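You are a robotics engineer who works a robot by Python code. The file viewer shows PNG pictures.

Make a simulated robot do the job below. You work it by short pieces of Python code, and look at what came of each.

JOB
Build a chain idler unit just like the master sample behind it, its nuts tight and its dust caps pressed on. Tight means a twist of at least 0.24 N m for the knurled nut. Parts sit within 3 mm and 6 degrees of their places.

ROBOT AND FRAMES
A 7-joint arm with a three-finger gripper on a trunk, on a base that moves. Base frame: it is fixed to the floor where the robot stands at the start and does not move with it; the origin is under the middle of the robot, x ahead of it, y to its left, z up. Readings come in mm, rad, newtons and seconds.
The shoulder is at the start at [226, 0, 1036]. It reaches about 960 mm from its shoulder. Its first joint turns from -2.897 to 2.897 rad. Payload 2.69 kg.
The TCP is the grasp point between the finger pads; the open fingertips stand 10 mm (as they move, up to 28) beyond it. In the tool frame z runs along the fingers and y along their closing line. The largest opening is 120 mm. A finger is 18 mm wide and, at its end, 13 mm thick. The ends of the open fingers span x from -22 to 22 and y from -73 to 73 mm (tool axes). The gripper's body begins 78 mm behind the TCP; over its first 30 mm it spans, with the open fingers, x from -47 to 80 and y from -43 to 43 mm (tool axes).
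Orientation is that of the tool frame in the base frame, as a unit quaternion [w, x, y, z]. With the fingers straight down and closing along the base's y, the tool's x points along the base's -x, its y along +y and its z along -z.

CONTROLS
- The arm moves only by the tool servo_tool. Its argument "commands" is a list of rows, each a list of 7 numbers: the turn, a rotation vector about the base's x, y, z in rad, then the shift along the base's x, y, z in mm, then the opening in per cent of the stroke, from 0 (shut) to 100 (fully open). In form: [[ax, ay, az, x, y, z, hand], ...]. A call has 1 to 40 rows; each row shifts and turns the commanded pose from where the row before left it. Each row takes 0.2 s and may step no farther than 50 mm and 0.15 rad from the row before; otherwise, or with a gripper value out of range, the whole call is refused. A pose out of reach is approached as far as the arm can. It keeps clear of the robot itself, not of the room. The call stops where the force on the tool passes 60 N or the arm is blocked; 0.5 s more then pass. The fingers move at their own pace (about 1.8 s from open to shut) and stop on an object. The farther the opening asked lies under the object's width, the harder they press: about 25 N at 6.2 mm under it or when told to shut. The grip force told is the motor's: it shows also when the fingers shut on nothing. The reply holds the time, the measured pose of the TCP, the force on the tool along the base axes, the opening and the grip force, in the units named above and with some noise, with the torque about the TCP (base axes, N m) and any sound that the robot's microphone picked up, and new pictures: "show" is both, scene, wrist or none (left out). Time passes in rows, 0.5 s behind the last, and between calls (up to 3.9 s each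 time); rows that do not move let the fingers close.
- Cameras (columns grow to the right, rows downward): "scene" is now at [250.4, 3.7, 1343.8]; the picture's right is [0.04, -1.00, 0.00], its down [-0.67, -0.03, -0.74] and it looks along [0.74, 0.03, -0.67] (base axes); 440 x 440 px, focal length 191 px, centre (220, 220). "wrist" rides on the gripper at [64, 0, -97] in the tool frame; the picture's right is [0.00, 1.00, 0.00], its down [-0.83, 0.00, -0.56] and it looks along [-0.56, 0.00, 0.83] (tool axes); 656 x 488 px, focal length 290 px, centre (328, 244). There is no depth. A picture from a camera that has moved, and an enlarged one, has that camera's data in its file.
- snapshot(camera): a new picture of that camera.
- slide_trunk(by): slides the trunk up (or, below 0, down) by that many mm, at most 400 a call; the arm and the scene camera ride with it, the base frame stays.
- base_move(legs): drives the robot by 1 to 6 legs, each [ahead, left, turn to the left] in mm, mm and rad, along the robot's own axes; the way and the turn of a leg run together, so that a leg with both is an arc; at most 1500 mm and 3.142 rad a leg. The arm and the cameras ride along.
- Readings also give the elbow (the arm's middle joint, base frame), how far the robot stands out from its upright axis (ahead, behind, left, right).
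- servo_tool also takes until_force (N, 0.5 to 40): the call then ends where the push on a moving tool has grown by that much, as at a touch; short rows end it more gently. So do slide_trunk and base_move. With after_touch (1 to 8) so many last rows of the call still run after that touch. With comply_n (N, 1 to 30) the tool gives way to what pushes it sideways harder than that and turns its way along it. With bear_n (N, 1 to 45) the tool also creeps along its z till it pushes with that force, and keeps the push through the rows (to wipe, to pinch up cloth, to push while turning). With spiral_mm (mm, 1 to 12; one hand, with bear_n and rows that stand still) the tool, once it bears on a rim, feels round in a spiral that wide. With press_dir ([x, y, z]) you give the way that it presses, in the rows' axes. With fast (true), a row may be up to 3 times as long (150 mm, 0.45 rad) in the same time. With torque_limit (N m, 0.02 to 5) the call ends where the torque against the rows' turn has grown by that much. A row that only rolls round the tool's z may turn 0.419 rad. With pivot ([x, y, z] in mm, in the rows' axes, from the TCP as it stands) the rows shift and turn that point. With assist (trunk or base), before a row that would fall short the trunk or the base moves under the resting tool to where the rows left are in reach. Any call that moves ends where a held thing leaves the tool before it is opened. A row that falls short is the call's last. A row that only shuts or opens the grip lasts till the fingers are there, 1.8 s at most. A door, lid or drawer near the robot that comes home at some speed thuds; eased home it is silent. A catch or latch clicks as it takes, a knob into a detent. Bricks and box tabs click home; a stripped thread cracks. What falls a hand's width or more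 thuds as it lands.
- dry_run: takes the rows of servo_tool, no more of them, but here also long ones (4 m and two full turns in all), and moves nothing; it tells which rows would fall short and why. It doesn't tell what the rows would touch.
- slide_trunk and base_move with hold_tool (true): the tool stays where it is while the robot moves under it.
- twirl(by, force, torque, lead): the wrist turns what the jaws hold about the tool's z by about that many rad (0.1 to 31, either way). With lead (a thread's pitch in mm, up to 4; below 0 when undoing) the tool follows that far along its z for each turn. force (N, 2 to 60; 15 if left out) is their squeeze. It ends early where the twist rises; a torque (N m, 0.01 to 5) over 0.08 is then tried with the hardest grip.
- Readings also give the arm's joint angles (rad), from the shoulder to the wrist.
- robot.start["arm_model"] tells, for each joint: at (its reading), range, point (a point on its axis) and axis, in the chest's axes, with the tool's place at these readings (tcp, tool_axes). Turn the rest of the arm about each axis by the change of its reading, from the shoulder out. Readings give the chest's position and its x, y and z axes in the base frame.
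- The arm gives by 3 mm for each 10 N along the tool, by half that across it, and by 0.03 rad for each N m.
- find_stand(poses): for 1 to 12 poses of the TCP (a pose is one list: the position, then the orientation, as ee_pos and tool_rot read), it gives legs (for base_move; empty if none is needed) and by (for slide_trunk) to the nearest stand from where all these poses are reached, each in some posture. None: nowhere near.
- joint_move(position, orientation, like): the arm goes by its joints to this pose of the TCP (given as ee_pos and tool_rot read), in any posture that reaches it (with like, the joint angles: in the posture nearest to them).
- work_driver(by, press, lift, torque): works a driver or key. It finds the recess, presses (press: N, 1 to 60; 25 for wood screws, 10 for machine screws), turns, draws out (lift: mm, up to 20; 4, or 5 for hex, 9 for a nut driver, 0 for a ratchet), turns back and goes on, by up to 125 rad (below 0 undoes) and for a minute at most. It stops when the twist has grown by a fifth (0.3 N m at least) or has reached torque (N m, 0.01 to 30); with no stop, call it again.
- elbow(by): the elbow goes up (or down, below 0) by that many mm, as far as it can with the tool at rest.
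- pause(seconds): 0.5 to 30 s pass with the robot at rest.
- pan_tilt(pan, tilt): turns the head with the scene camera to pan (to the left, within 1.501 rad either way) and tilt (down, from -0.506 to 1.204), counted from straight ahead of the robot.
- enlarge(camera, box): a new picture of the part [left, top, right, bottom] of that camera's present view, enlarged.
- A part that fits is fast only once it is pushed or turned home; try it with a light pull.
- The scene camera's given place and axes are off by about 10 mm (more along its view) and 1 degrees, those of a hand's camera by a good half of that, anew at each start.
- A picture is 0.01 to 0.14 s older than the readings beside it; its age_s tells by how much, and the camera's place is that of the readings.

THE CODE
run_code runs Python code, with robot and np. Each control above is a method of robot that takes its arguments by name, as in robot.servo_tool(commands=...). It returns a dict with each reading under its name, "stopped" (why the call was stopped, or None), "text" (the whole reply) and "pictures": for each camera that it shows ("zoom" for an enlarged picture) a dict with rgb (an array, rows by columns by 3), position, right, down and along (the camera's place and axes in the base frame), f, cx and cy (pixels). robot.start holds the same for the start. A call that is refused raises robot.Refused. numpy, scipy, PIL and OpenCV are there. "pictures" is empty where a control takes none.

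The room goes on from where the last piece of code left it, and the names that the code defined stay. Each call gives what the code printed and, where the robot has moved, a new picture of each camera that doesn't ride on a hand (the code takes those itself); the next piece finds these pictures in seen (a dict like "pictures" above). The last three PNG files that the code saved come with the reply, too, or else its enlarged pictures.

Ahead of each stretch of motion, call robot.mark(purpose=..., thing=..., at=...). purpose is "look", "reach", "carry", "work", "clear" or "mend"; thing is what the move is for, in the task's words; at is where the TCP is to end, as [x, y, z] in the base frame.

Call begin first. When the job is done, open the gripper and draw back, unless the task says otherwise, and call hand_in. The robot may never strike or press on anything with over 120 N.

Request:
begin()

```text
The code runs in /workdir/runs/start0.
time: 0.0
ee_pos: [334.7, -416.9, 1000.6]
tool_rot: [-0.001, 0.0, 1.0, 0.0]
force: [1.1, -0.3, 0.1]
ft_torque: [-0.01, -0.01, 0.0]
finger_gap: 120.1
finger_force: 0.0
joint angles: [0.365, 1.707, 1.134, 1.906, 1.283, 1.929, 0.789]
elbow: [547.3, -156.9, 1100.5]
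trunk travel left (down, up): [-613.0, 0.0]
robot x, y, heading: [0.2, -0.7, 0.002]
stands out: [614.0, 306.0, 306.0, 498.0]
chest position: [127.1, 0.6, 1036.3]
chest axes: [[1.0, 0.0, 0.0], [0.0, 1.0, 0.0], [0.0, 0.0, 1.0]]
head pan, tilt: [0.04, 0.74]
at 0 s; pictures: scene
```

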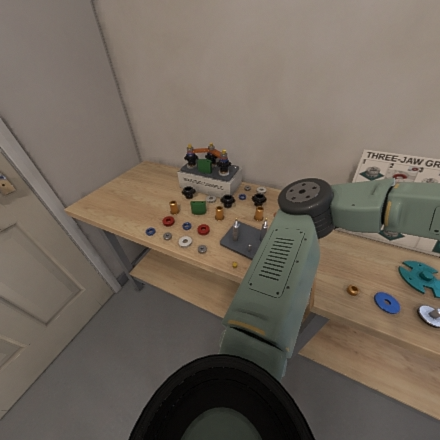

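```python
print(robot.start.keys())
print(robot.start['text'] if 'text' in robot.start else '')
print(robot.start['arm_model'])
p=robot.start['pictures']
for k in p: print(k,{a:b for a,b in p[k].items() if a!='rgb'})
r=robot.enlarge(camera='scene',box=[130,130,290,290])
r=robot.enlarge(camera='scene',box=[170,135,250,205])
r=robot.snapshot(camera='wrist')
from PIL import Image
Image.fromarray(r['pictures']['wrist']['rgb']).save('w.png')
```

```text
dict_keys(['stopped', 'text', 'time', 'ee_pos', 'tool_rot', 'force', 'ft_torque', 'finger_gap', 'finger_force', 'joint angles', 'elbow', 'trunk travel left (down, up)', 'robot x, y, heading', 'stands out', 'chest position', 'chest axes', 'head pan, tilt', 'pictures', 'arm_model'])
time: 0.0
ee_pos: [334.7, -416.9, 1000.6]
tool_rot: [-0.001, 0.0, 1.0, 0.0]
force: [1.1, -0.3, 0.1]
ft_torque: [-0.01, -0.01, 0.0]
finger_gap: 120.1
finger_force: 0.0
joint angles: [0.365, 1.707, 1.134, 1.906, 1.283, 1.929, 0.789]
elbow: [547.3, -156.9, 1100.5]
trunk travel left (down, up): [-613.0, 0.0]
robot x, y, heading: [0.2, -0.7, 0.002]
stands out: [614.0, 306.0, 306.0, 498.0]
chest position: [127.1, 0.6, 1036.3]
chest axes: [[1.0, 0.0, 0.0], [0.0, 1.0, 0.0], [0.0, 0.0, 1.0]]
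head pan, tilt: [0.04, 0.74]
{'at': [0.36425, 1.7078, 1.13516, 1.90625, 1.28229, 1.92824, 0.78837], 'range': [[-2.86234, 2.86234], [-1.15192, 2.16421], [-2.56563, 2.56563], [0.03491, 2.56563], [-2.86234, 2.86234], [-2.00713, 2.00713], [-3.00197, 3.00197]], 'point': [[100.0, 0.0, 100.0], [100.0, 0.0, 0.0], [200.0, -38.1, 14.7], [419.9, -156.2, 63.9], [370.3, -254.1, 113.6], [208.6, -416.7, 199.2], [208.6, -416.7, 129.2]], 'axis': [[0.0, 0.0, -1.0], [-0.3562, -0.9344, 0.0], [0.9257, -0.3529, 0.1365], [-0.0347, -0.4384, -0.8981], [-0.6605, -0.6644, 0.3498], [0.7092, -0.705, 0.0], [0.0, 0.0001, -1.0]], 'slides': [False, False, False, False, False, False, False], 'tcp': [208.6, -416.7, -36.2], 'tool_axes': [[-1.0, 0.0, 0.0], [0.0, 1.0, 0.0001], [0.0, 0.0001, -1.0]]}
scene {'position': array([ 250.4,    3.7, 1343.8]), 'right': array([ 0.0394, -0.9992,  0.    ]), 'down': array([-0.6735, -0.0266, -0.7387]), 'along': array([ 0.7381,  0.0291, -0.674 ]), 'f': 190.9, 'cx': 220.0, 'cy': 220.0, 'age_s': 0.082}
wrist {'position': array([ 270.5, -416.7, 1096.4]), 'right': array([-5.7e-03,  1.0e+00, -8.0e-04]), 'down': array([0.8317, 0.0051, 0.5551]), 'along': array([ 0.5551,  0.0025, -0.8317]), 'f': 290.2, 'cx': 328.0, 'cy': 244.0, 'age_s': 0.097}
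at 0 s; pictures: w.png
```

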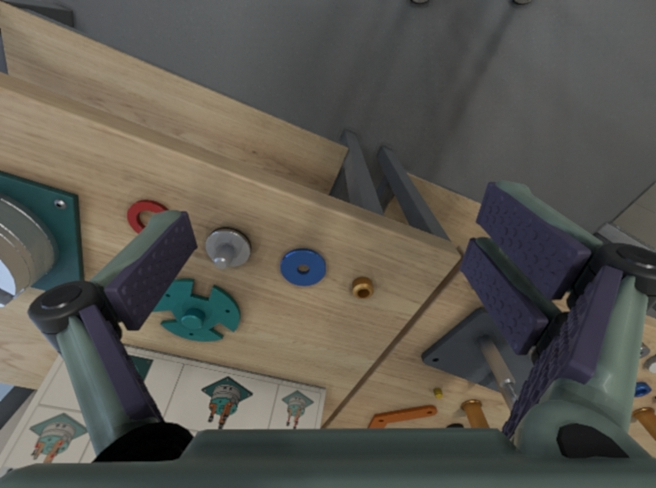

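```python
def save(pic,name):
    Image.fromarray(pic['rgb']).save(name)
r=robot.enlarge(camera='scene',box=[130,130,290,290]); z1=r['pictures']['zoom']; save(z1,'a.png'); print({a:b for a,b in z1.items() if a!='rgb'},z1['rgb'].shape)
r=robot.enlarge(camera='scene',box=[172,135,248,205]); z2=r['pictures']['zoom']; save(z2,'b.png')
r=robot.enlarge(camera='scene',box=[140,185,220,265]); z3=r['pictures']['zoom']; save(z3,'c.png')
```

```text
{'position': array([ 250.4,    3.7, 1343.8]), 'right': array([ 0.0394, -0.9992,  0.    ]), 'down': array([-0.6735, -0.0266, -0.7387]), 'along': array([ 0.7381,  0.0291, -0.674 ]), 'f': 524.9, 'cx': 247.5, 'cy': 247.5, 'age_s': 0.082} (440, 440, 3)
at 0 s; pictures: a.png, b.png, c.png
```

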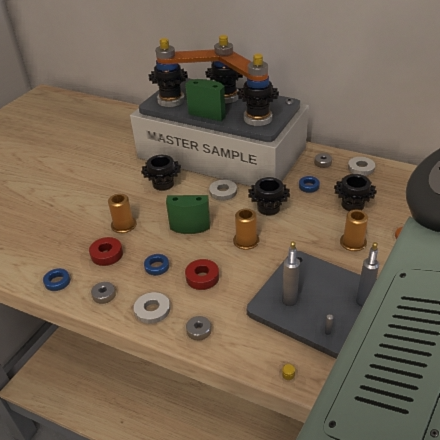

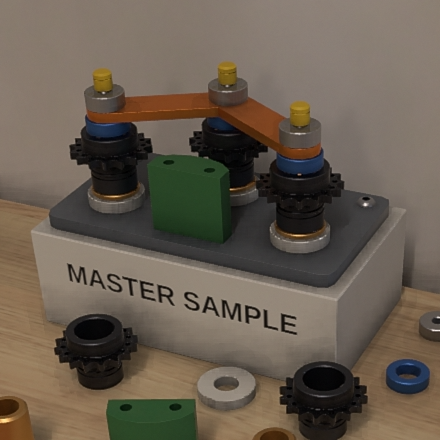

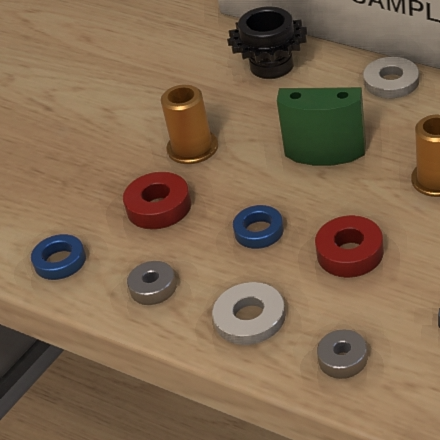

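```python
r=robot.enlarge(camera='scene',box=[208,145,240,177]); save(r['pictures']['zoom'],'a.png')
r=robot.enlarge(camera='scene',box=[180,140,214,174]); save(r['pictures']['zoom'],'b.png')
r=robot.enlarge(camera='scene',box=[205,180,295,270]); save(r['pictures']['zoom'],'c.png')
```

```text
at 0 s; pictures: a.png, b.png, c.png
```

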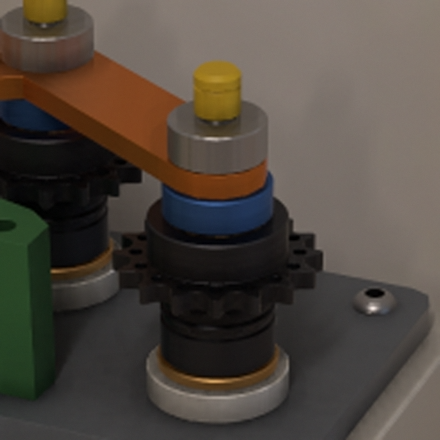

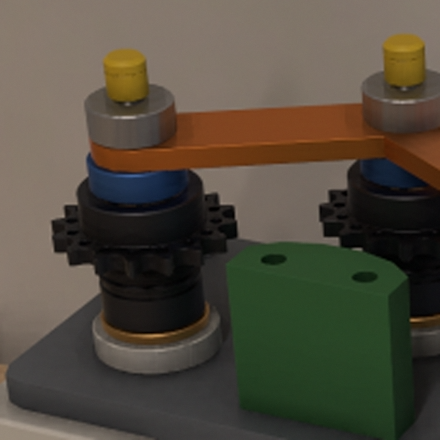

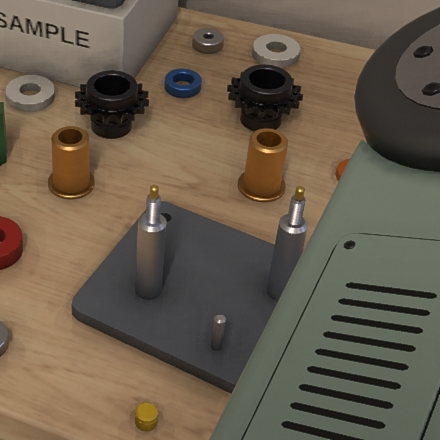

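```python
r=robot.enlarge(camera='wrist',box=[340,260,656,488]); save(r['pictures']['zoom'],'a.png'); zw=r['pictures']['zoom']
r=robot.enlarge(camera='scene',box=[300,140,440,340]); save(r['pictures']['zoom'],'b.png')
r=robot.snapshot(camera='scene'); s0=r['pictures']['scene']
Image.fromarray(s0['rgb']).resize((880,880),Image.LANCZOS).save('c.png')
```

```text
at 0 s; pictures: a.png, b.png, c.png
```

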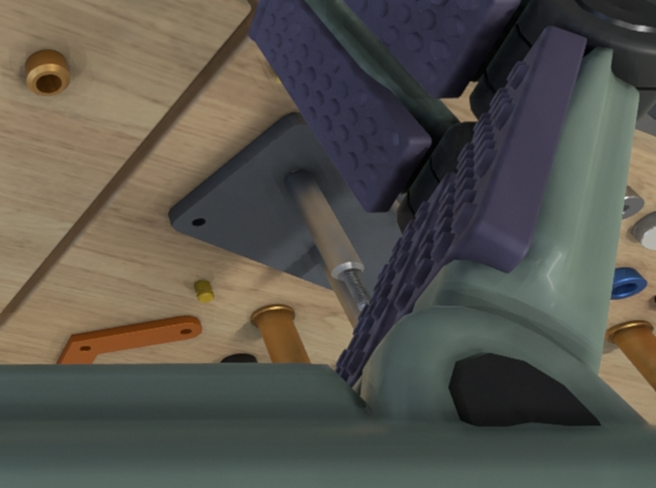

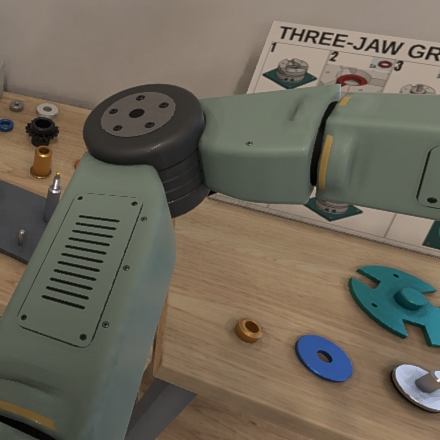

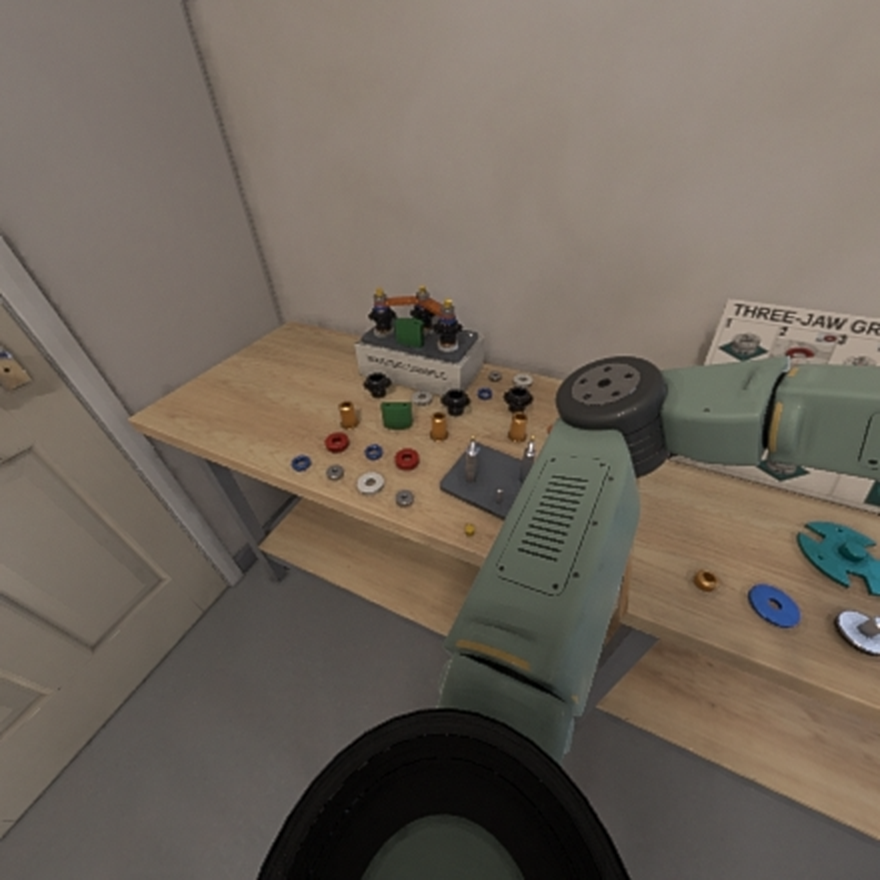

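```python
import numpy as np, cv2
from scipy.spatial.transform import Rotation as Rot
np.set_printoptions(precision=2,suppress=True,linewidth=150)
def ray(p,u,v):
    d=p['along']+p['right']*(u-p['cx'])/p['f']+p['down']*(v-p['cy'])/p['f']
    return np.array(p['position'],float), d/np.linalg.norm(d)
def onz(p,u,v,z):
    o,d=ray(p,u,v); return o+d*(z-o[2])/d[2]
def proj(p,X):
    X=np.asarray(X,float)-p['position']
    z=X@p['along']
    return np.stack([p['cx']+p['f']*(X@p['right'])/z, p['cy']+p['f']*(X@p['down'])/z],-1)
def tri(obs):
    A=np.zeros((3,3));b=np.zeros(3);rs=[ray(*o) for o in obs]
    for o,d in rs:
        M=np.eye(3)-np.outer(d,d);A+=M;b+=M@o
    X=np.linalg.solve(A,b)
    return X,[float(np.linalg.norm(np.cross(X-o,d))) for o,d in rs]
w0=robot.start['pictures']['wrist']
print(tri([(s0,353,289.5),(w0,362,288)]))
print(tri([(s0,387,302.5),(w0,303,267)]))
```

```text
(array([ 536.38, -372.35,  813.29]), [6.338334188301874, 6.338334188301902])
(array([ 501.34, -448.82,  813.24]), [6.0830966414345795, 6.08309664143438])
at 0 s; pictures: none, as the robot has not moved
```

```python
ZT=808
pts={'blueA':(57,280),'nutA':(103,293),'washA':(152,308),'nutB':(199,328),'redA':(106,252),'blueB':(156,265),'redB':(202,275),'bushA':(123,226),'green':(189,228),'bushB':(246,242),'bushC':(354,244),'sprA':(162,183),'washB':(223,190),'sprB':(269,207),'blueC':(309,185),'nutC':(323,162),'washC':(361,166),'sprC':(354,203),'cap':(289,374),'post1':(290,300),'post2':(367,303),'pin':(329,332),'platec1':(249,314),'platec2':(289,252),'boxFL':(138,157),'boxFR':(284,181),'boxBR':(308,142)}
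for k,(u,v) in pts.items(): print(k,onz(z1,u,v,ZT))
for uv in [(131,418),(283,323),(480,557),(632,619),(880,707),(720,400)]:
    print(uv,onz(s0,uv[0]/2,uv[1]/2,ZT))
print(onz(w0,461,255,ZT),onz(w0,325,427,ZT),onz(w0,0,75,ZT))
```

```text
blueA [758.18 294.1  808.  ]
nutA [735.99 222.85 808.  ]
washA [711.5  150.38 808.  ]
nutB [679.95  83.56 808.  ]
redA [818.78 238.57 808.  ]
blueB [793.98 158.92 808.  ]
redB [776.2   89.64 808.  ]
bushA [879.92 226.09 808.  ]
green [879.16 120.92 808.  ]
bushB [849.56  29.62 808.  ]
bushC [ 851.47 -135.21  808.  ]
sprA [998.61 182.96 808.  ]
washB [982.21  74.76 808.  ]
sprB [937.89  -4.79 808.  ]
blueC [1002.76  -73.83  808.  ]
nutC [1076.32 -103.03  808.  ]
washC [1065.82 -171.45  808.  ]
sprC [ 954.31 -146.49  808.  ]
cap [614.45 -31.71 808.  ]
post1 [733.22 -35.32 808.  ]
post2 [ 731.88 -139.63  808.  ]
pin [680.03 -84.37 808.  ]
platec1 [706.14  19.67 808.  ]
platec2 [829.6  -35.78 808.  ]
boxFL [1079.63  241.03  808.  ]
boxFR [1013.06  -30.47  808.  ]
boxBR [1145.57  -78.6   808.  ]
(131, 418) [882.58 715.89 808.  ]
(283, 323) [1361.53  540.1   808.  ]
(480, 557) [569.27 -46.13 808.  ]
(632, 619) [ 482.59 -251.43  808.  ]
(880, 707) [ 391.04 -509.79  808.  ]
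(720, 400) [1002.59 -625.76  808.  ]
[ 478.17 -252.77  808.  ] [ 916.96 -419.47  808.  ] [ 289.79 -699.27  808.  ]
at 0 s; pictures: none, as the robot has not moved
```

```python
th=-0.392
U=np.array([np.cos(th),np.sin(th),0]);V=np.array([-np.sin(th),np.cos(th),0])
def uv(P): return np.array([P@U,P@V,P[2]])
for k,(u,v) in {'cap2':(204,292),'linkend':(186,331),'linkmid':(85,349),'bushC':(273,318),'platehole':(198,222),'platec':(170,218),'post3':(300,180),'platec_':(293,113)}.items():
    P=onz(zw,u,v,ZT);print(k,P,uv(P))
for k,(u,v) in pts.items(): print(k,uv(onz(z1,u,v,ZT)))
def Rdown(yaw):
    return Rot.from_euler('z',yaw).as_matrix()@np.diag([-1.,1,-1])
def quat(R):
    q=Rot.from_matrix(R).as_quat(); return [float(q[3]),float(q[0]),float(q[1]),float(q[2])]
poses=[list(map(float,onz(z1,*pts[k],ZT)+[0,0,28]))+quat(Rdown(th)) for k in ['blueA','nutB','sprA','nutC','washC','cap','post1']]
poses.append([700,-200,1000]+quat(Rdown(th)))
poses.append([850,-300,836]+quat(Rdown(th)))
r=robot.find_stand(poses=poses);print(r['text'])
```

```text
cap2 [ 789.03 -213.29  808.  ] [810.66 104.32 808.  ]
linkend [ 856.13 -215.66  808.  ] [873.58 127.77 808.  ]
linkmid [ 891.06 -306.77  808.  ] [940.67  56.92 808.  ]
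bushC [ 832.19 -140.61  808.  ] [822.79 187.99 808.  ]
platehole [ 688.62 -239.76  808.  ] [727.99  41.5  808.  ]
platec [ 683.67 -262.66  808.  ] [732.16  18.45 808.  ]
post3 [ 637.43 -175.3   808.  ] [656.05  81.52 808.  ]
platec_ [ 568.09 -201.2   808.  ] [601.86  31.09 808.  ]
blueA [588.31 561.44 808.  ]
nutA [595.03 487.12 808.  ]
washA [600.08 410.8  808.  ]
nutB [596.45 336.99 808.  ]
redA [665.53 533.28 808.  ]
blueB [673.04 450.2  808.  ]
redB [683.08 379.38 808.  ]
bushA [726.8 545.1 808. ]
green [766.27 447.62 808.  ]
bushB [773.8  351.94 808.  ]
bushC [838.54 200.35 808.  ]
sprA [852.97 550.59 808.  ]
washB [879.14 444.32 808.  ]
sprB [868.57 353.88 808.  ]
blueC [954.9  314.86 808.  ]
nutC [1034.04  315.98  808.  ]
washC [1050.48  248.74  808.  ]
sprC [937.89 229.2  808.  ]
cap [579.95 205.44 808.  ]
post1 [691.09 247.48 808.  ]
post2 [729.71 150.57 808.  ]
pin [660.68 181.83 808.  ]
platec1 [645.06 287.95 808.  ]
platec2 [780.34 283.87 808.  ]
boxFL [905.65 635.21 808.  ]
boxFR [947.86 358.87 808.  ]
boxBR [1088.7   365.01  808.  ]
legs: [[225.0, -75.0, 0.0]]
by: -200.0
at 0 s; pictures: scene
```

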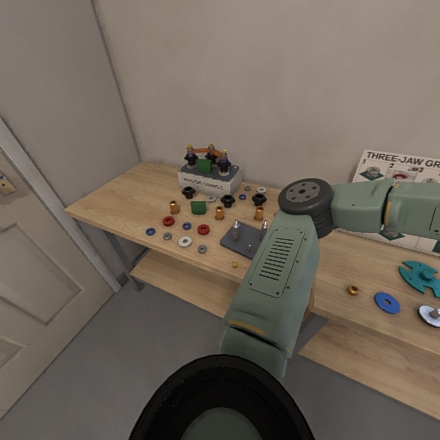

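```python
am=robot.start['arm_model']
q0=np.array(am['at']);PT=np.array(am['point']);AX=np.array(am['axis']);AX/=np.linalg.norm(AX,axis=1)[:,None];RNG=np.array(am['range'])
T0p=np.array(am['tcp']);T0R=np.array(am['tool_axes']).T
def rodr(a,t):
    K=np.array([[0,-a[2],a[1]],[a[2],0,-a[0]],[-a[1],a[0],0]]);return np.eye(3)+np.sin(t)*K+(1-np.cos(t))*K@K
def fk(q,full=False):
    R=np.eye(3);t=np.zeros(3);ps=[];axs=[]
    for i in range(7):
        ps.append(R@PT[i]+t);axs.append(R@AX[i])
        Ri=rodr(AX[i],q[i]-q0[i]);t=t+R@(PT[i]-Ri@PT[i]);R=R@Ri
    p=R@T0p+t;Rt=R@T0R
    return (p,Rt,np.array(ps),np.array(axs)) if full else (p,Rt)
p,R,ps,axs=fk(np.zeros(7),True);print(p,R,ps,axs,sep='\n')
def ik(p,R,q,it=60):
    q=q.copy()
    for _ in range(it):
        pc,Rc,ps,axs=fk(q,True)
        e=np.r_[(p-pc)/300,Rot.from_matrix(R@Rc.T).as_rotvec()]
        if np.linalg.norm(e)<1e-4:break
        J=np.r_[np.cross(axs,pc-ps).T/300,axs.T]
        dq=J.T@np.linalg.solve(J@J.T+1e-3*np.eye(6),e)
        s=min(1,0.3/np.abs(dq).max());q=np.clip(q+dq*s,RNG[:,0],RNG[:,1])
    return q,np.linalg.norm(e)
```

```text
[  99.92    0.05 -955.32]
[[-1. -0. -0.]
 [-0.  1. -0.]
 [ 0. -0. -1.]]
[[ 100.      0.    100.  ]
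 [ 100.      0.      0.  ]
 [  99.95    0.02 -108.02]
 [ 135.27    0.06 -359.96]
 [  99.95    0.05 -475.15]
 [  99.95    0.08 -719.92]
 [  99.93    0.07 -789.92]]
[[ 0.  0. -1.]
 [ 0. -1.  0.]
 [-0. -0. -1.]
 [ 0. -1.  0.]
 [-0. -0. -1.]
 [ 0. -1.  0.]
 [-0. -0. -1.]]
at 0 s; pictures: none, as the robot has not moved
```

```python
for q4 in [0.035,0.2,0.4,0.6,1,1.5,2,2.3,2.45,2.566]:
    q=np.zeros(7);q[3]=q4
    print(q4,np.linalg.norm(fk(q,True)[2][5]-[100,0,0]))
for z in [835,930,1000]:
  q=q0.copy()
  for d in [430,500,600,660,690,710,400,300,260,230,200]:
    q,e=ik(np.array([100+d,0,z-1036.]),Rdown(0),q,200)
    print(z,d,q,round(e,4),fk(q,True)[2][3]+[0,0,1036])
```

```text
0.035 721.0441108243974
0.2 723.3691783404832
0.4 719.5914907115741
0.6 708.6238828813687
1 665.6279898615878
1.5 574.8692039405978
2 448.3678366482593
2.3 358.50388175060243
2.45 310.41893692166184
2.566 272.0221496233154
835 430 [-0.95  1.23  1.25  2.06  1.75  2.01  2.13] 0.0 [325.29 260.05 924.47]
835 500 [-0.84  1.28  1.24  1.81  1.79  1.95  2.27] 0.0001 [357.51 236.67 943.83]
835 600 [-0.64  1.37  1.23  1.38  1.84  1.86  2.48] 0.0 [404.38 186.1  976.56]
835 660 [-0.48  1.44  1.23  1.03  1.87  1.79  2.65] 0.0 [ 432.72  137.45 1000.99]
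835 690 [-0.38  1.48  1.23  0.8   1.88  1.75  2.76] 0.0 [ 446.82  100.81 1016.68]
835 710 [-0.27  1.52  1.23  0.57  1.88  1.71  2.87] 0.0 [ 456.06   63.35 1031.08]
835 400 [-1.01  1.22  1.27  2.16  1.71  2.01  2.07] 0.0001 [311.2  270.93 922.82]
835 300 [-1.17  1.22  1.31  2.48  1.6   2.01  1.89] 0.0001 [265.35 299.72 919.19]
835 260 [-1.22  1.21  1.32  2.57  1.55  2.01  1.81] 0.0392 [247.77 308.18 917.63]
835 230 [-1.27  1.21  1.32  2.57  1.51  2.01  1.76] 0.1576 [232.66 314.26 915.74]
835 200 [-1.33  1.2   1.32  2.57  1.48  2.01  1.72] 0.2768 [213.84 320.48 912.92]
930 430 [-0.92  1.46  1.14  2.    1.49  2.01  2.08] 0.0001 [ 342.05  267.57 1010.79]
930 500 [-0.82  1.5   1.17  1.75  1.58  1.98  2.23] 0.0 [ 370.09  240.21 1023.03]
930 600 [-0.62  1.57  1.21  1.31  1.67  1.92  2.47] 0.0 [ 411.58  183.34 1046.94]
930 660 [-0.46  1.62  1.24  0.95  1.72  1.87  2.66] 0.0 [ 436.79  128.4  1066.02]
930 690 [-0.33  1.66  1.27  0.68  1.75  1.83  2.8 ] 0.0 [ 449.05   84.42 1079.06]
930 710 [-0.16  1.71  1.3   0.33  1.78  1.79  2.98] 0.0001 [ 456.06   24.06 1094.83]
930 400 [-0.97  1.46  1.13  2.1   1.45  2.01  2.01] 0.0001 [ 329.54  278.24 1009.34]
930 300 [-1.1   1.43  1.07  2.4   1.28  2.01  1.81] 0.0001 [ 291.66  305.07 1004.09]
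930 260 [-1.14  1.43  1.02  2.51  1.2   2.    1.73] 0.0 [ 278.05  313.2  1004.1 ]
930 230 [-1.17  1.43  0.98  2.57  1.12  1.99  1.66] 0.033 [ 268.1   318.85 1006.07]
930 200 [-1.2   1.44  0.93  2.57  1.04  1.97  1.61] 0.1369 [ 257.05  324.67 1008.76]
1000 430 [-0.92  1.63  1.08  1.91  1.33  2.01  2.08] 0.0001 [ 342.83  265.1  1075.66]
1000 500 [-0.8   1.66  1.14  1.66  1.43  1.99  2.24] 0.0 [ 370.98  234.89 1083.08]
1000 600 [-0.6   1.72  1.21  1.21  1.56  1.95  2.5 ] 0.0 [ 411.73  171.76 1100.36]
1000 660 [-0.41  1.77  1.28  0.81  1.63  1.92  2.72] 0.0001 [ 436.08  107.44 1115.51]
1000 690 [-0.22  1.81  1.33  0.43  1.69  1.88  2.92] 0.0 [ 447.14   42.42 1128.25]
1000 710 [-0.23  1.83  1.44  0.43  1.58  1.85  2.89] 0.0839 [ 445.95   43.32 1132.22]
1000 400 [-1.01  1.73  1.12  2.    1.22  1.9   2.06] 0.0 [ 313.39  282.81 1108.82]
1000 300 [-1.16  1.72  0.99  2.29  1.06  1.89  1.88] 0.0 [ 269.03  311.77 1107.04]
1000 260 [-1.21  1.71  0.92  2.4   0.97  1.88  1.81] 0.0 [ 251.16  320.58 1108.08]
1000 230 [-1.25  1.71  0.86  2.47  0.9   1.87  1.76] 0.0 [ 237.64  326.29 1109.56]
1000 200 [-1.28  1.71  0.79  2.53  0.82  1.85  1.72] 0.0 [ 223.98  331.25 1111.62]
at 0 s; pictures: none, as the robot has not moved
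```

```python
def mosaic(cam,box,k=4):
    # sharp k-times picture of box, stitched from enlargements
    W,H=(440,440) if cam=='scene' else (656,488)
    tw,thh=W/k,H/k
    l,t,r_,b=box
    nx=int(np.ceil((r_-l)/tw-1e-6));ny=int(np.ceil((b-t)/thh-1e-6))
    l=min(l,W-nx*tw);t=min(t,H-ny*thh)
    out=None;poss=[];tiles=[]
    for j in range(ny):
        for i in range(nx):
            z=robot.enlarge(camera=cam,box=[l+i*tw,t+j*thh,l+(i+1)*tw,t+(j+1)*thh])['pictures']['zoom'];tiles.append(z)
    z0=tiles[0]
    out=np.zeros((ny*H,nx*W,3),np.uint8)
    for z in tiles:
        M=np.array([[z0['f']/z['f'],0,z0['cx']-z['cx']*z0['f']/z['f']],[0,z0['f']/z['f'],z0['cy']-z['cy']*z0['f']/z['f']]])
        im=cv2.warpAffine(z['rgb'],M,(nx*W,ny*H),flags=cv2.INTER_LINEAR,borderMode=cv2.BORDER_REPLICATE)
        m=cv2.warpAffine(np.ones(z['rgb'].shape[:2],np.uint8),M,(nx*W,ny*H),flags=cv2.INTER_NEAREST)
        out[m>0]=im[m>0]
    p=dict(z0);p['rgb']=out
    return p
m0=mosaic('scene',[130,130,306,306],5);print({a:b for a,b in m0.items() if a!='rgb'},m0['rgb'].shape)
save(m0,'a.png')
```

```text
{'position': array([ 250.4,    3.7, 1343.8]), 'right': array([ 0.04, -1.  ,  0.  ]), 'down': array([-0.67, -0.03, -0.74]), 'along': array([ 0.74,  0.03, -0.67]), 'f': 954.4, 'cx': 450.0, 'cy': 450.0, 'age_s': 0.082} (880, 880, 3)
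at 0 s; pictures: a.png
```

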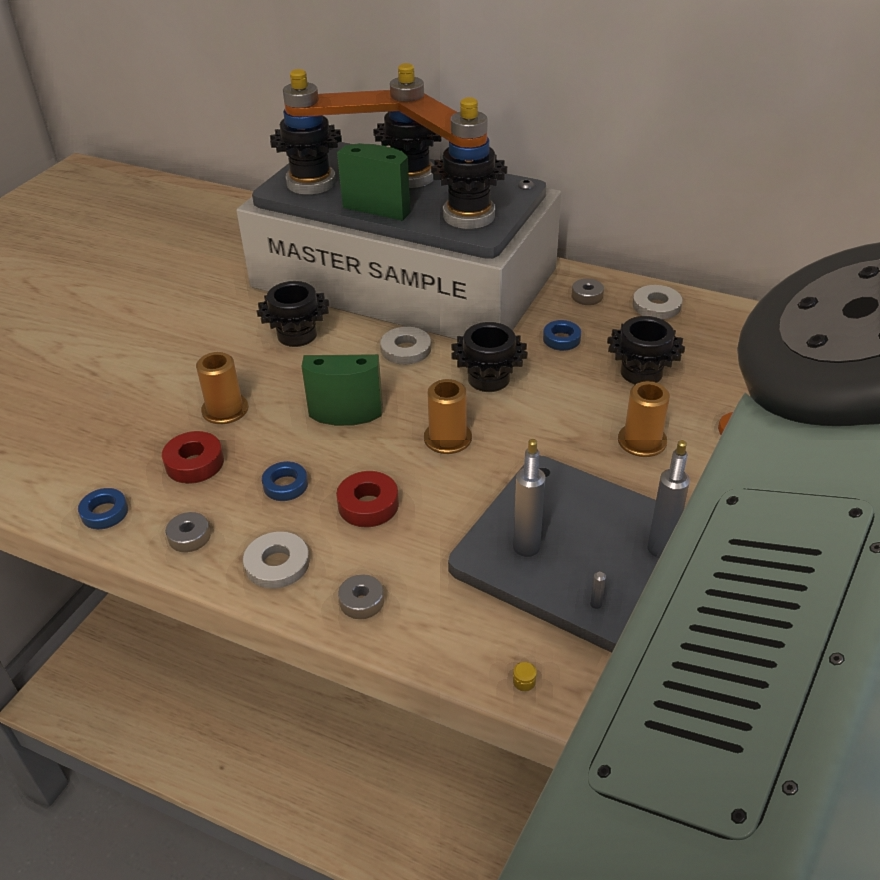

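```python
robot.mark(purpose='reach',thing='working stand at the bench with the idler parts',at=[505,-417,1000])
r=robot.base_move(legs=[[170,0,0]]);print(r['text'])
m1=mosaic('scene',[88,150,352,326],5);save(m1,'a.png');print({a:b for a,b in m1.items() if a!='rgb'})
w1=robot.snapshot(camera='wrist')['pictures']['wrist'];save(w1,'b.png')
```

```text
time: 1.9
ee_pos: [505.8, -415.3, 999.3]
tool_rot: [0.0, -0.002, 1.0, 0.0]
force: [0.4, 0.2, -0.6]
ft_torque: [0.0, -0.03, 0.0]
finger_gap: 120.1
finger_force: 0.0
joint angles: [0.365, 1.707, 1.134, 1.906, 1.283, 1.929, 0.789]
elbow: [715.8, -152.2, 1101.8]
trunk travel left (down, up): [-613.0, 0.0]
robot x, y, heading: [167.7, 2.4, 0.006]
stands out: [614.0, 306.0, 306.0, 498.0]
chest position: [296.9, 0.5, 1036.3]
chest axes: [[1.0, 0.0046, 0.0004], [-0.0046, 1.0, 0.0], [-0.0004, 0.0, 1.0]]
head pan, tilt: [0.04, 0.74]
{'position': array([ 419.6,    5.2, 1343.9]), 'right': array([ 0.04, -1.  ,  0.  ]), 'down': array([-0.67, -0.03, -0.74]), 'along': array([ 0.74,  0.03, -0.67]), 'f': 954.4, 'cx': 660.0, 'cy': 350.0, 'age_s': 0.079}
at 2 s; pictures: scene, a.png, b.png
```

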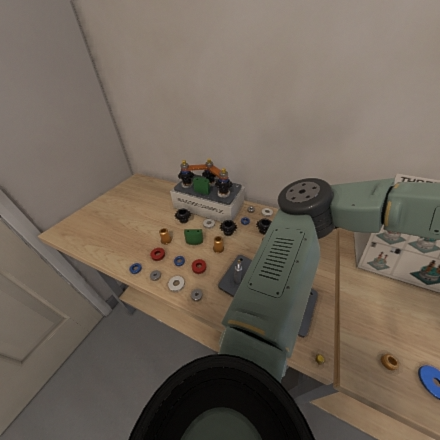

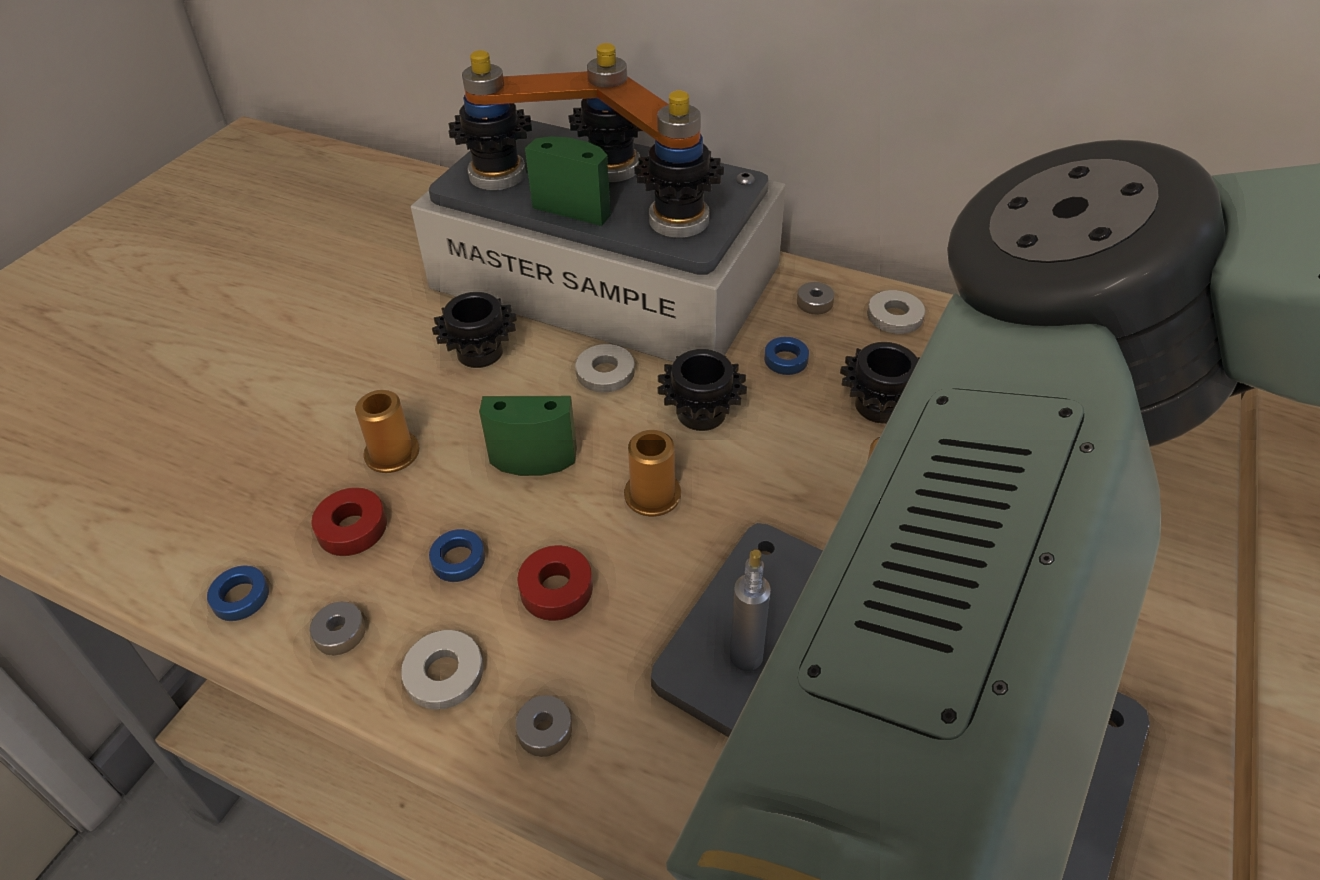

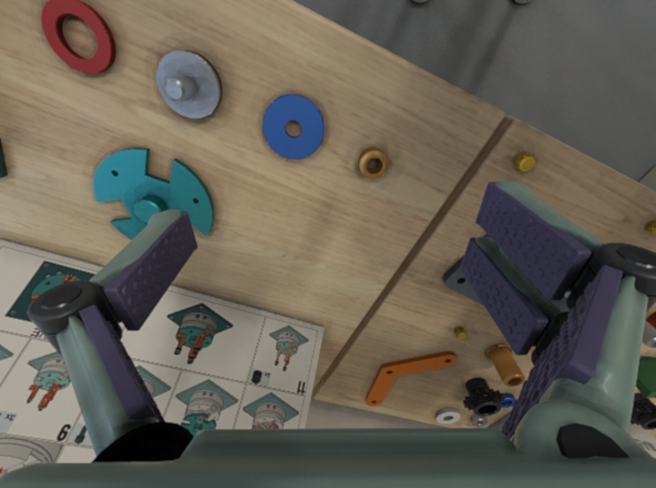

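```python
for i in range(3):
    r2=robot.snapshot(camera='wrist');print(r2.keys(),r2['text'],r2['pictures']['wrist']['position'],r2['pictures']['wrist']['right'])
print(tri([(m0,276,553),(m1,442,665)]),tri([(m0,532,441),(m1,755,552)]),tri([(m0,405,68),(m1,606,48)]),tri([(m0,658,297),(m1,896,307)]),sep='\n')
print(onz(w1,525,162,ZT+5),onz(w1,652,228,ZT+5),onz(w1,460,333,ZT+5),onz(w1,448,416,ZT+5),onz(w1,479,421,ZT+5))
last=r
d=robot.dry_run(commands=[[0,0,-0.2,135,215,20,100],[0,0,-0.19,60,180,0,100],[0,0,0,0,165,-60,100],[0,0,0,0,0,-125,100]]);print(d['text'])
```

```text
dict_keys(['stopped', 'text', 'taken', 'pictures']) taken [ 442.3 -413.6 1096. ] [-0.01  1.    0.  ]
dict_keys(['stopped', 'text', 'taken', 'pictures']) taken [ 442.3 -413.6 1096. ] [-0.01  1.    0.  ]
dict_keys(['stopped', 'text', 'taken', 'pictures']) taken [ 442.3 -413.6 1096. ] [-0.01  1.    0.  ]
(array([709.85, 149.12, 817.69]), [0.04453630832633882, 0.04453630832643341])
(array([727.16, -32.32, 918.55]), [0.0009329047126521454, 0.0009329047126629997])
(array([1149.37,   81.12, 1005.61]), [0.2184869390892765, 0.21848693908924816])
(array([1063.22, -171.25,  815.27]), [0.4465228700608603, 0.4465228700609281])
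[ 532.38 -217.85  813.  ] [606.48 -44.51 813.  ] [ 787.86 -215.02  813.  ] [1031.77 -174.26  813.  ] [1051.08 -107.99  813.  ]
every row is in reach
at 2 s; pictures: scene
```

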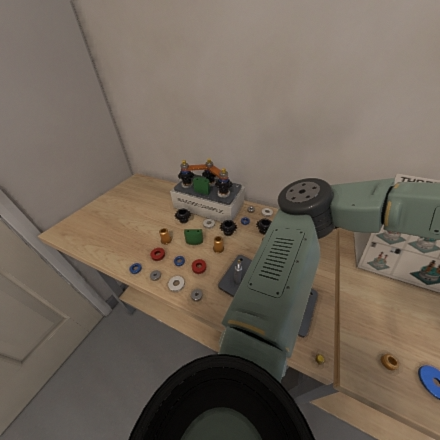

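```python
def Rq(q): return Rot.from_quat([q[1],q[2],q[3],q[0]]).as_matrix()
class S: pass
st=S();st.p=np.array(last['ee_pos'],float);st.R=Rq(last['tool_rot']);st.g=120.;st.last=last
LOG=[]
def yaw_of(R): return float(np.arctan2(-R[0,1],R[1,1]))
def plan(wps,vmax=45,wmax=0.14,blend=25,acc=18):
    # wps: list of (pos, yaw or R, gap mm); smooth corners, eased ends
    P=[st.p.copy()];Rs=[st.R.copy()];G=[st.g]
    for p,y,g in wps:
        P.append(np.array(p,float));Rs.append(Rs[-1] if y is None else (Rdown(y) if np.isscalar(y) else y));G.append(G[-1] if g is None else g)
    R0=Rs[0]
    rv=[np.zeros(3)]
    for a,b in zip(Rs[:-1],Rs[1:]): rv.append(rv[-1]+Rot.from_matrix(b@a.T).as_rotvec())
    X=np.c_[np.array(P),np.array(rv),np.array(G)]
    seg=[max(np.linalg.norm(d[:3]),np.linalg.norm(d[3:6])*vmax/wmax,1e-3) for d in np.diff(X,axis=0)]
    s=np.r_[0,np.cumsum(seg)];L=s[-1]
    n=max(int(L/0.5),4);ss=np.linspace(0,L,n)
    D=np.stack([np.interp(ss,s,X[:,k]) for k in range(7)],1)
    for i in range(1,len(s)-1):
        b=min(blend,seg[i-1]*0.5,seg[i]*0.5)
        m=(ss>s[i]-b)&(ss<s[i]+b)
        A=np.array([np.interp(s[i]-b,s,X[:,k]) for k in range(7)]);B=np.array([np.interp(s[i]+b,s,X[:,k]) for k in range(7)])
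        t=((ss[m]-s[i]+b)/(2*b))[:,None];D[m]=(1-t)**2*A+2*t*(1-t)*X[i]+t**2*B
    N=1
    while True:
        w=np.array([min(vmax,acc*(i+1),acc*0.7*(N-i)) for i in range(N)],float)
        if w.sum()>=L:break
        N+=1
    sc=np.cumsum(w)*L/w.sum()
    Y=np.stack([np.interp(sc,ss,D[:,k]) for k in range(7)],1)
    rows=[];prev=X[0]
    for y in Y:
        d=y-prev;rows.append([*map(float,d[3:6]),*map(float,d[:3]),float(np.clip(y[6]/1.2,0,100))]);prev=y
    return rows,P[-1],Rs[-1],G[-1]
def brief(r):
    R=Rq(r['tool_rot'])
    print('t',r['time'],'p',r['ee_pos'],'yaw %.3f'%yaw_of(R),'z',np.round(R[:,2],3),'F',r['force'],'T',r['ft_torque'],'gap',r['finger_gap'],'gf',r['finger_force'],'stop',r['stopped'])
    known=('time','ee_pos','tool_rot','force:','ft_torque','finger_','joint angles','elbow','trunk travel','robot x','stands out','chest','head pan')
    for l in r['text'].split('\n'):
        if not l.startswith(known): print('   >',l)
def sync(r):
    st.p=np.array(r['ee_pos'],float);st.R=Rq(r['tool_rot']);st.last=r
def servo(rows,quiet=False,**kw):
    r=robot.servo_tool(commands=rows,**kw);st.last=r;LOG.append(r)
    if not quiet: brief(r)
    return r
def go(wps,vmax=45,blend=25,acc=18,hold=0,**kw):
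    rows,p,R,g=plan(wps,vmax=vmax,blend=blend,acc=acc)
    rows+=[[0,0,0,0,0,0,rows[-1][6]]]*hold
    r=servo(rows,**kw)
    st.g=g
    if r['stopped']: sync(r)
    else: st.p,st.R=p,R
    print('   err',np.array(r['ee_pos'])-p,'q',r['joint angles'],'elbow',r['elbow'])
    return r
VIEWS={}
def look(name,k=3,box=(0,0,656,488)):
    p=mosaic('wrist',box,k);p['r']=st.last;VIEWS[name]=p;return p
robot.mark(purpose='reach',thing='first washer (passing over the base plate)',at=[710,149,840])
r=go([([600,-215,1020],-0.2,120)])
v=look('v1',2);save(v,'a.png')
```

```text
t 3.8 p [600.0, -213.2, 1020.0] yaw -0.200 z [-0.   -0.01 -1.  ] F [0.0, -0.5, -0.2] T [-0.02, 0.0, 0.0] gap 120.1 gf 0.1 stop None
   > joints allow a turn about the tool's z of: [1.745, -4.538]
   err [0.  1.8 0. ] q [-0.405, 1.827, 0.979, 2.271, 0.977, 1.817, 1.326] elbow [721.8, 110.7, 1145.7]
at 4 s; pictures: scene, a.png
```

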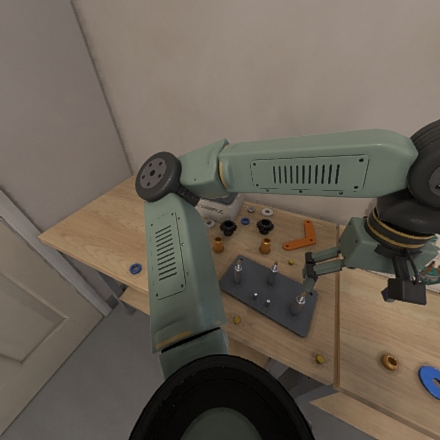

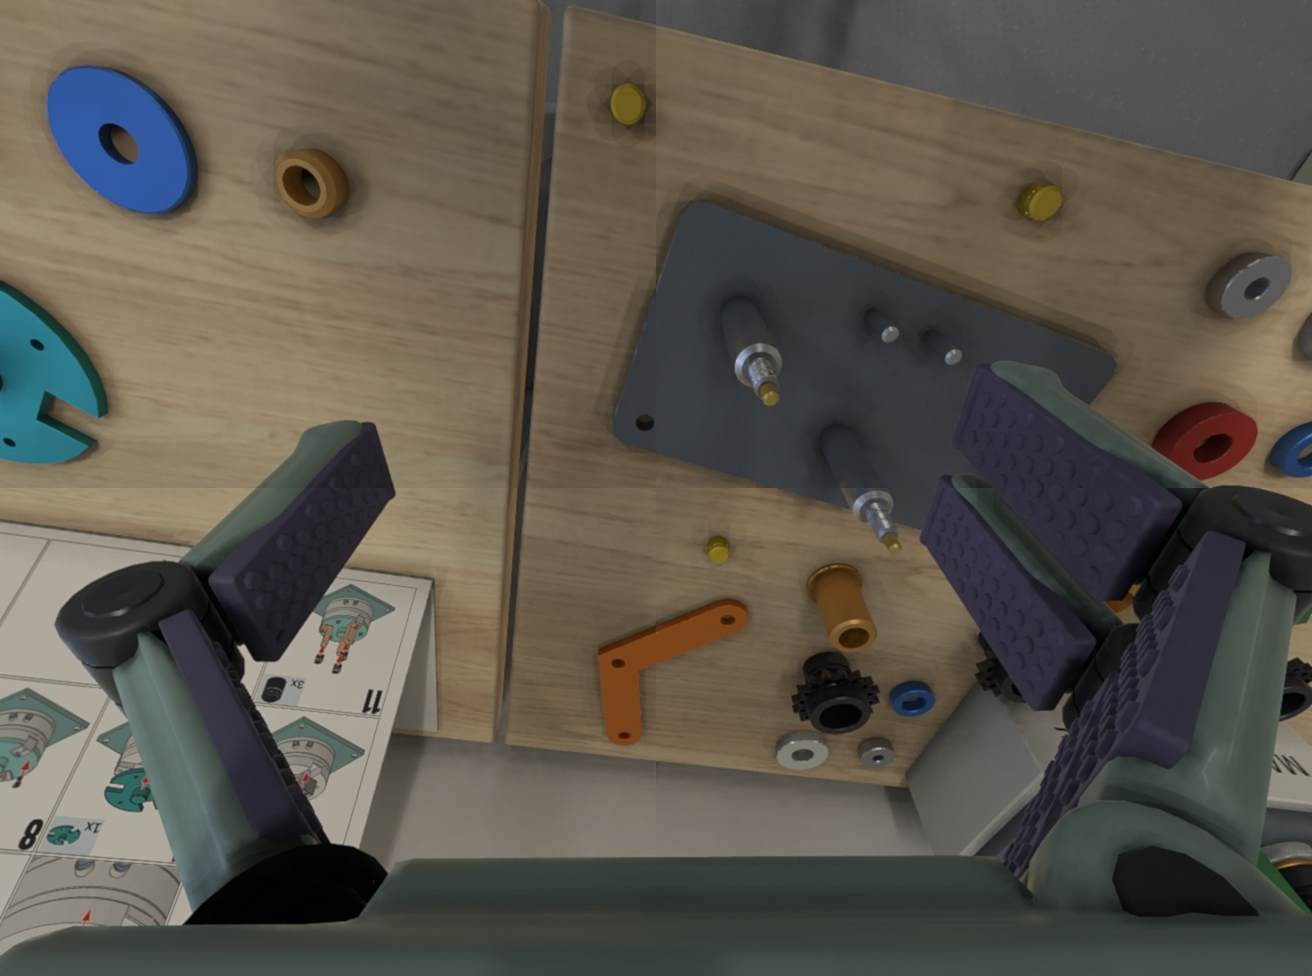

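```python
v=look('v1',4)
m2=mosaic('scene',[190,196,366,372],5);save(m2,'b.png')
r=go([([665,-60,1020],-0.45,120)])
v=look('v2',4);Image.fromarray(v['rgb']).resize((1312,976),Image.AREA if hasattr(Image,'AREA') else Image.BOX).save('a.png')
```

```text
t 5.5 p [665.1, -59.3, 1020.5] yaw -0.450 z [ 0. -0. -1.] F [-0.6, 0.6, -0.1] T [-0.03, 0.01, 0.0] gap 120.1 gf 0.1 stop None
   > joints allow a turn about the tool's z of: [0.873, -1.047]
   err [0.1 0.7 0.5] q [-1.031, 1.834, 0.948, 2.32, 0.939, 1.803, 2.145] elbow [592.9, 281.7, 1148.2]
at 5 s; pictures: scene, b.png, a.png
```

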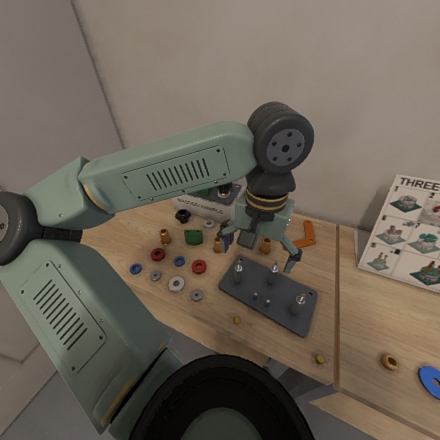

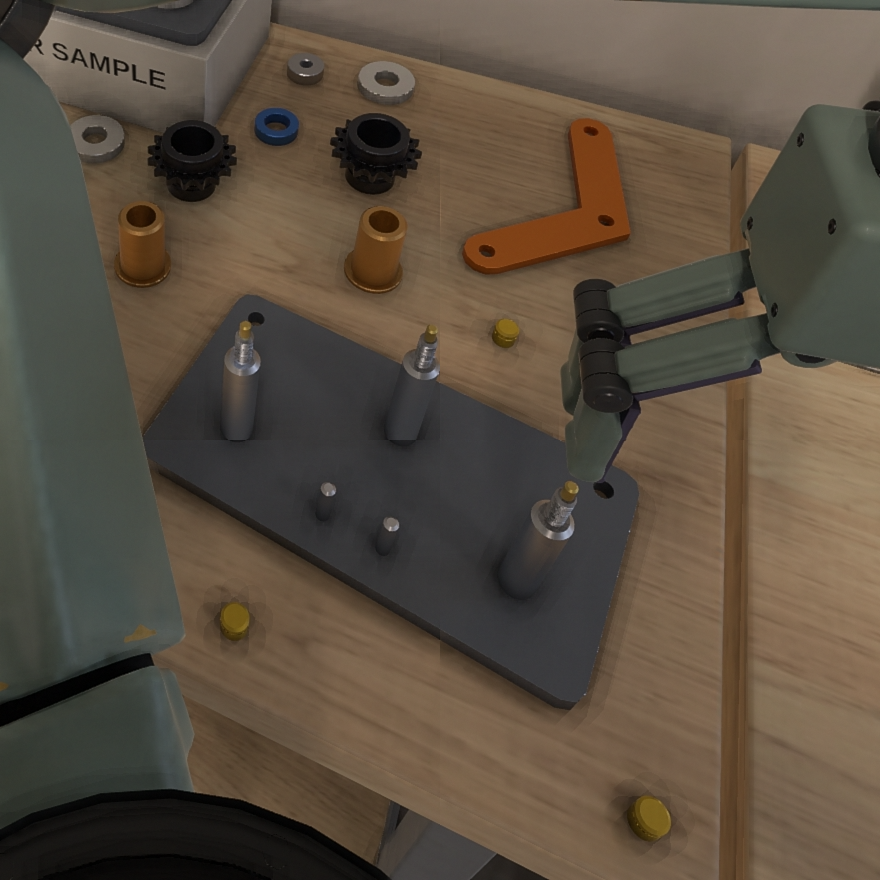

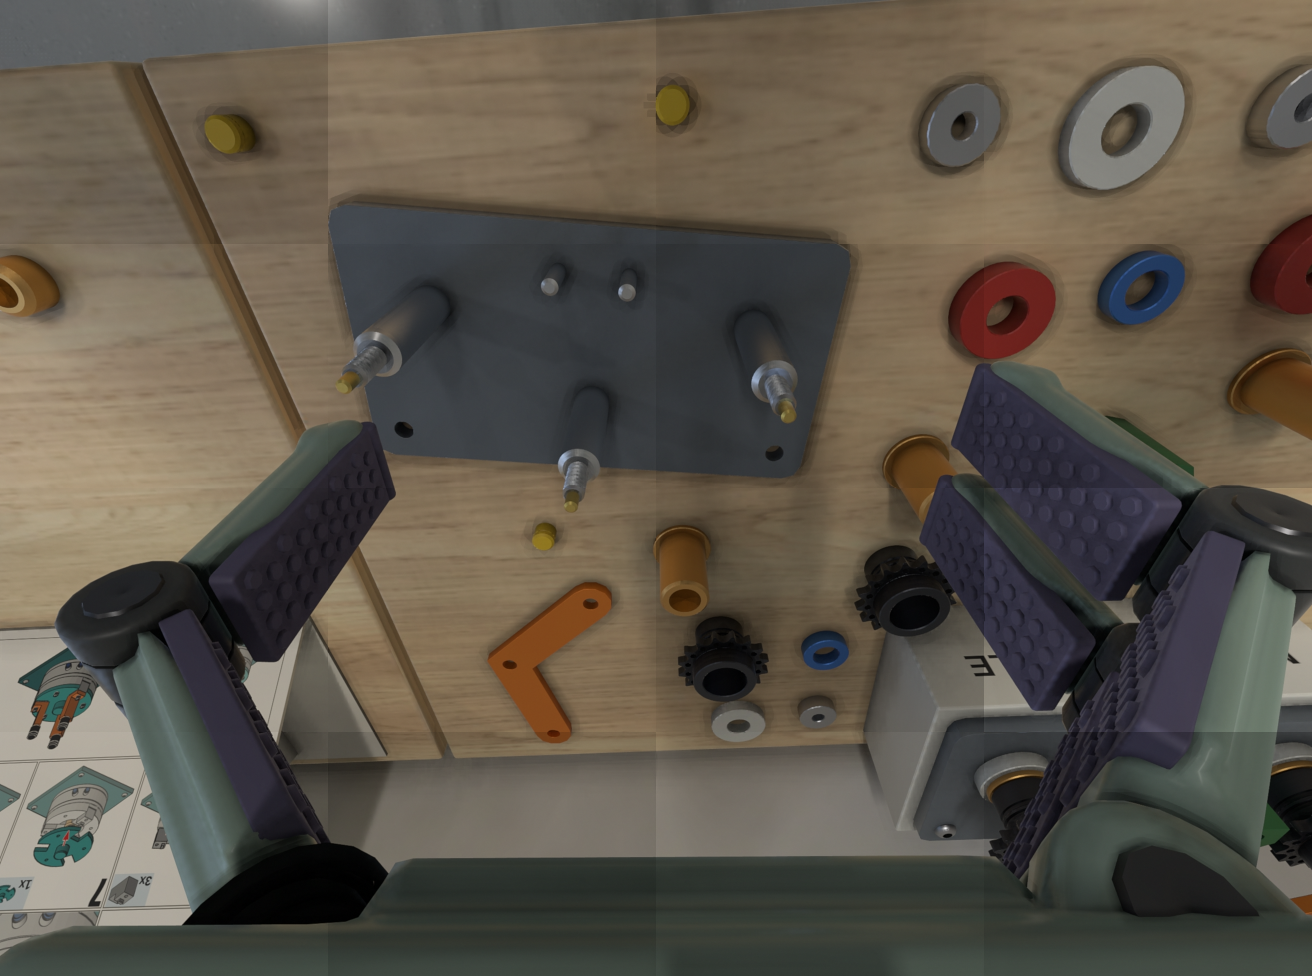

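```python
def show(p,name='a.png',w=1312):
    im=p['rgb'] if isinstance(p,dict) else p
    s=w/im.shape[1]
    Image.fromarray(cv2.resize(im,None,fx=s,fy=s,interpolation=cv2.INTER_AREA)).save(name)
r=go([([700,80,1000],0.1,120),([708,149,935],0.4,120)])
v=look('v3',4);show(v)
m3=mosaic('scene',[110,150,374,370],5);show(m3,'b.png',1320)
```

```text
t 7.9 p [709.0, 150.0, 934.9] yaw 0.403 z [ 0. -0. -1.] F [0.0, 0.2, -0.1] T [0.01, 0.0, 0.0] gap 120.1 gf 0.1 stop None
   > joints allow a turn about the tool's z of: [1.047, -1.222]
   err [ 1.   1.  -0.1] q [-1.614, 1.77, 1.25, 2.258, 1.21, 1.682, 2.046] elbow [412.1, 352.8, 1117.8]
at 8 s; pictures: scene, a.png, b.png
```

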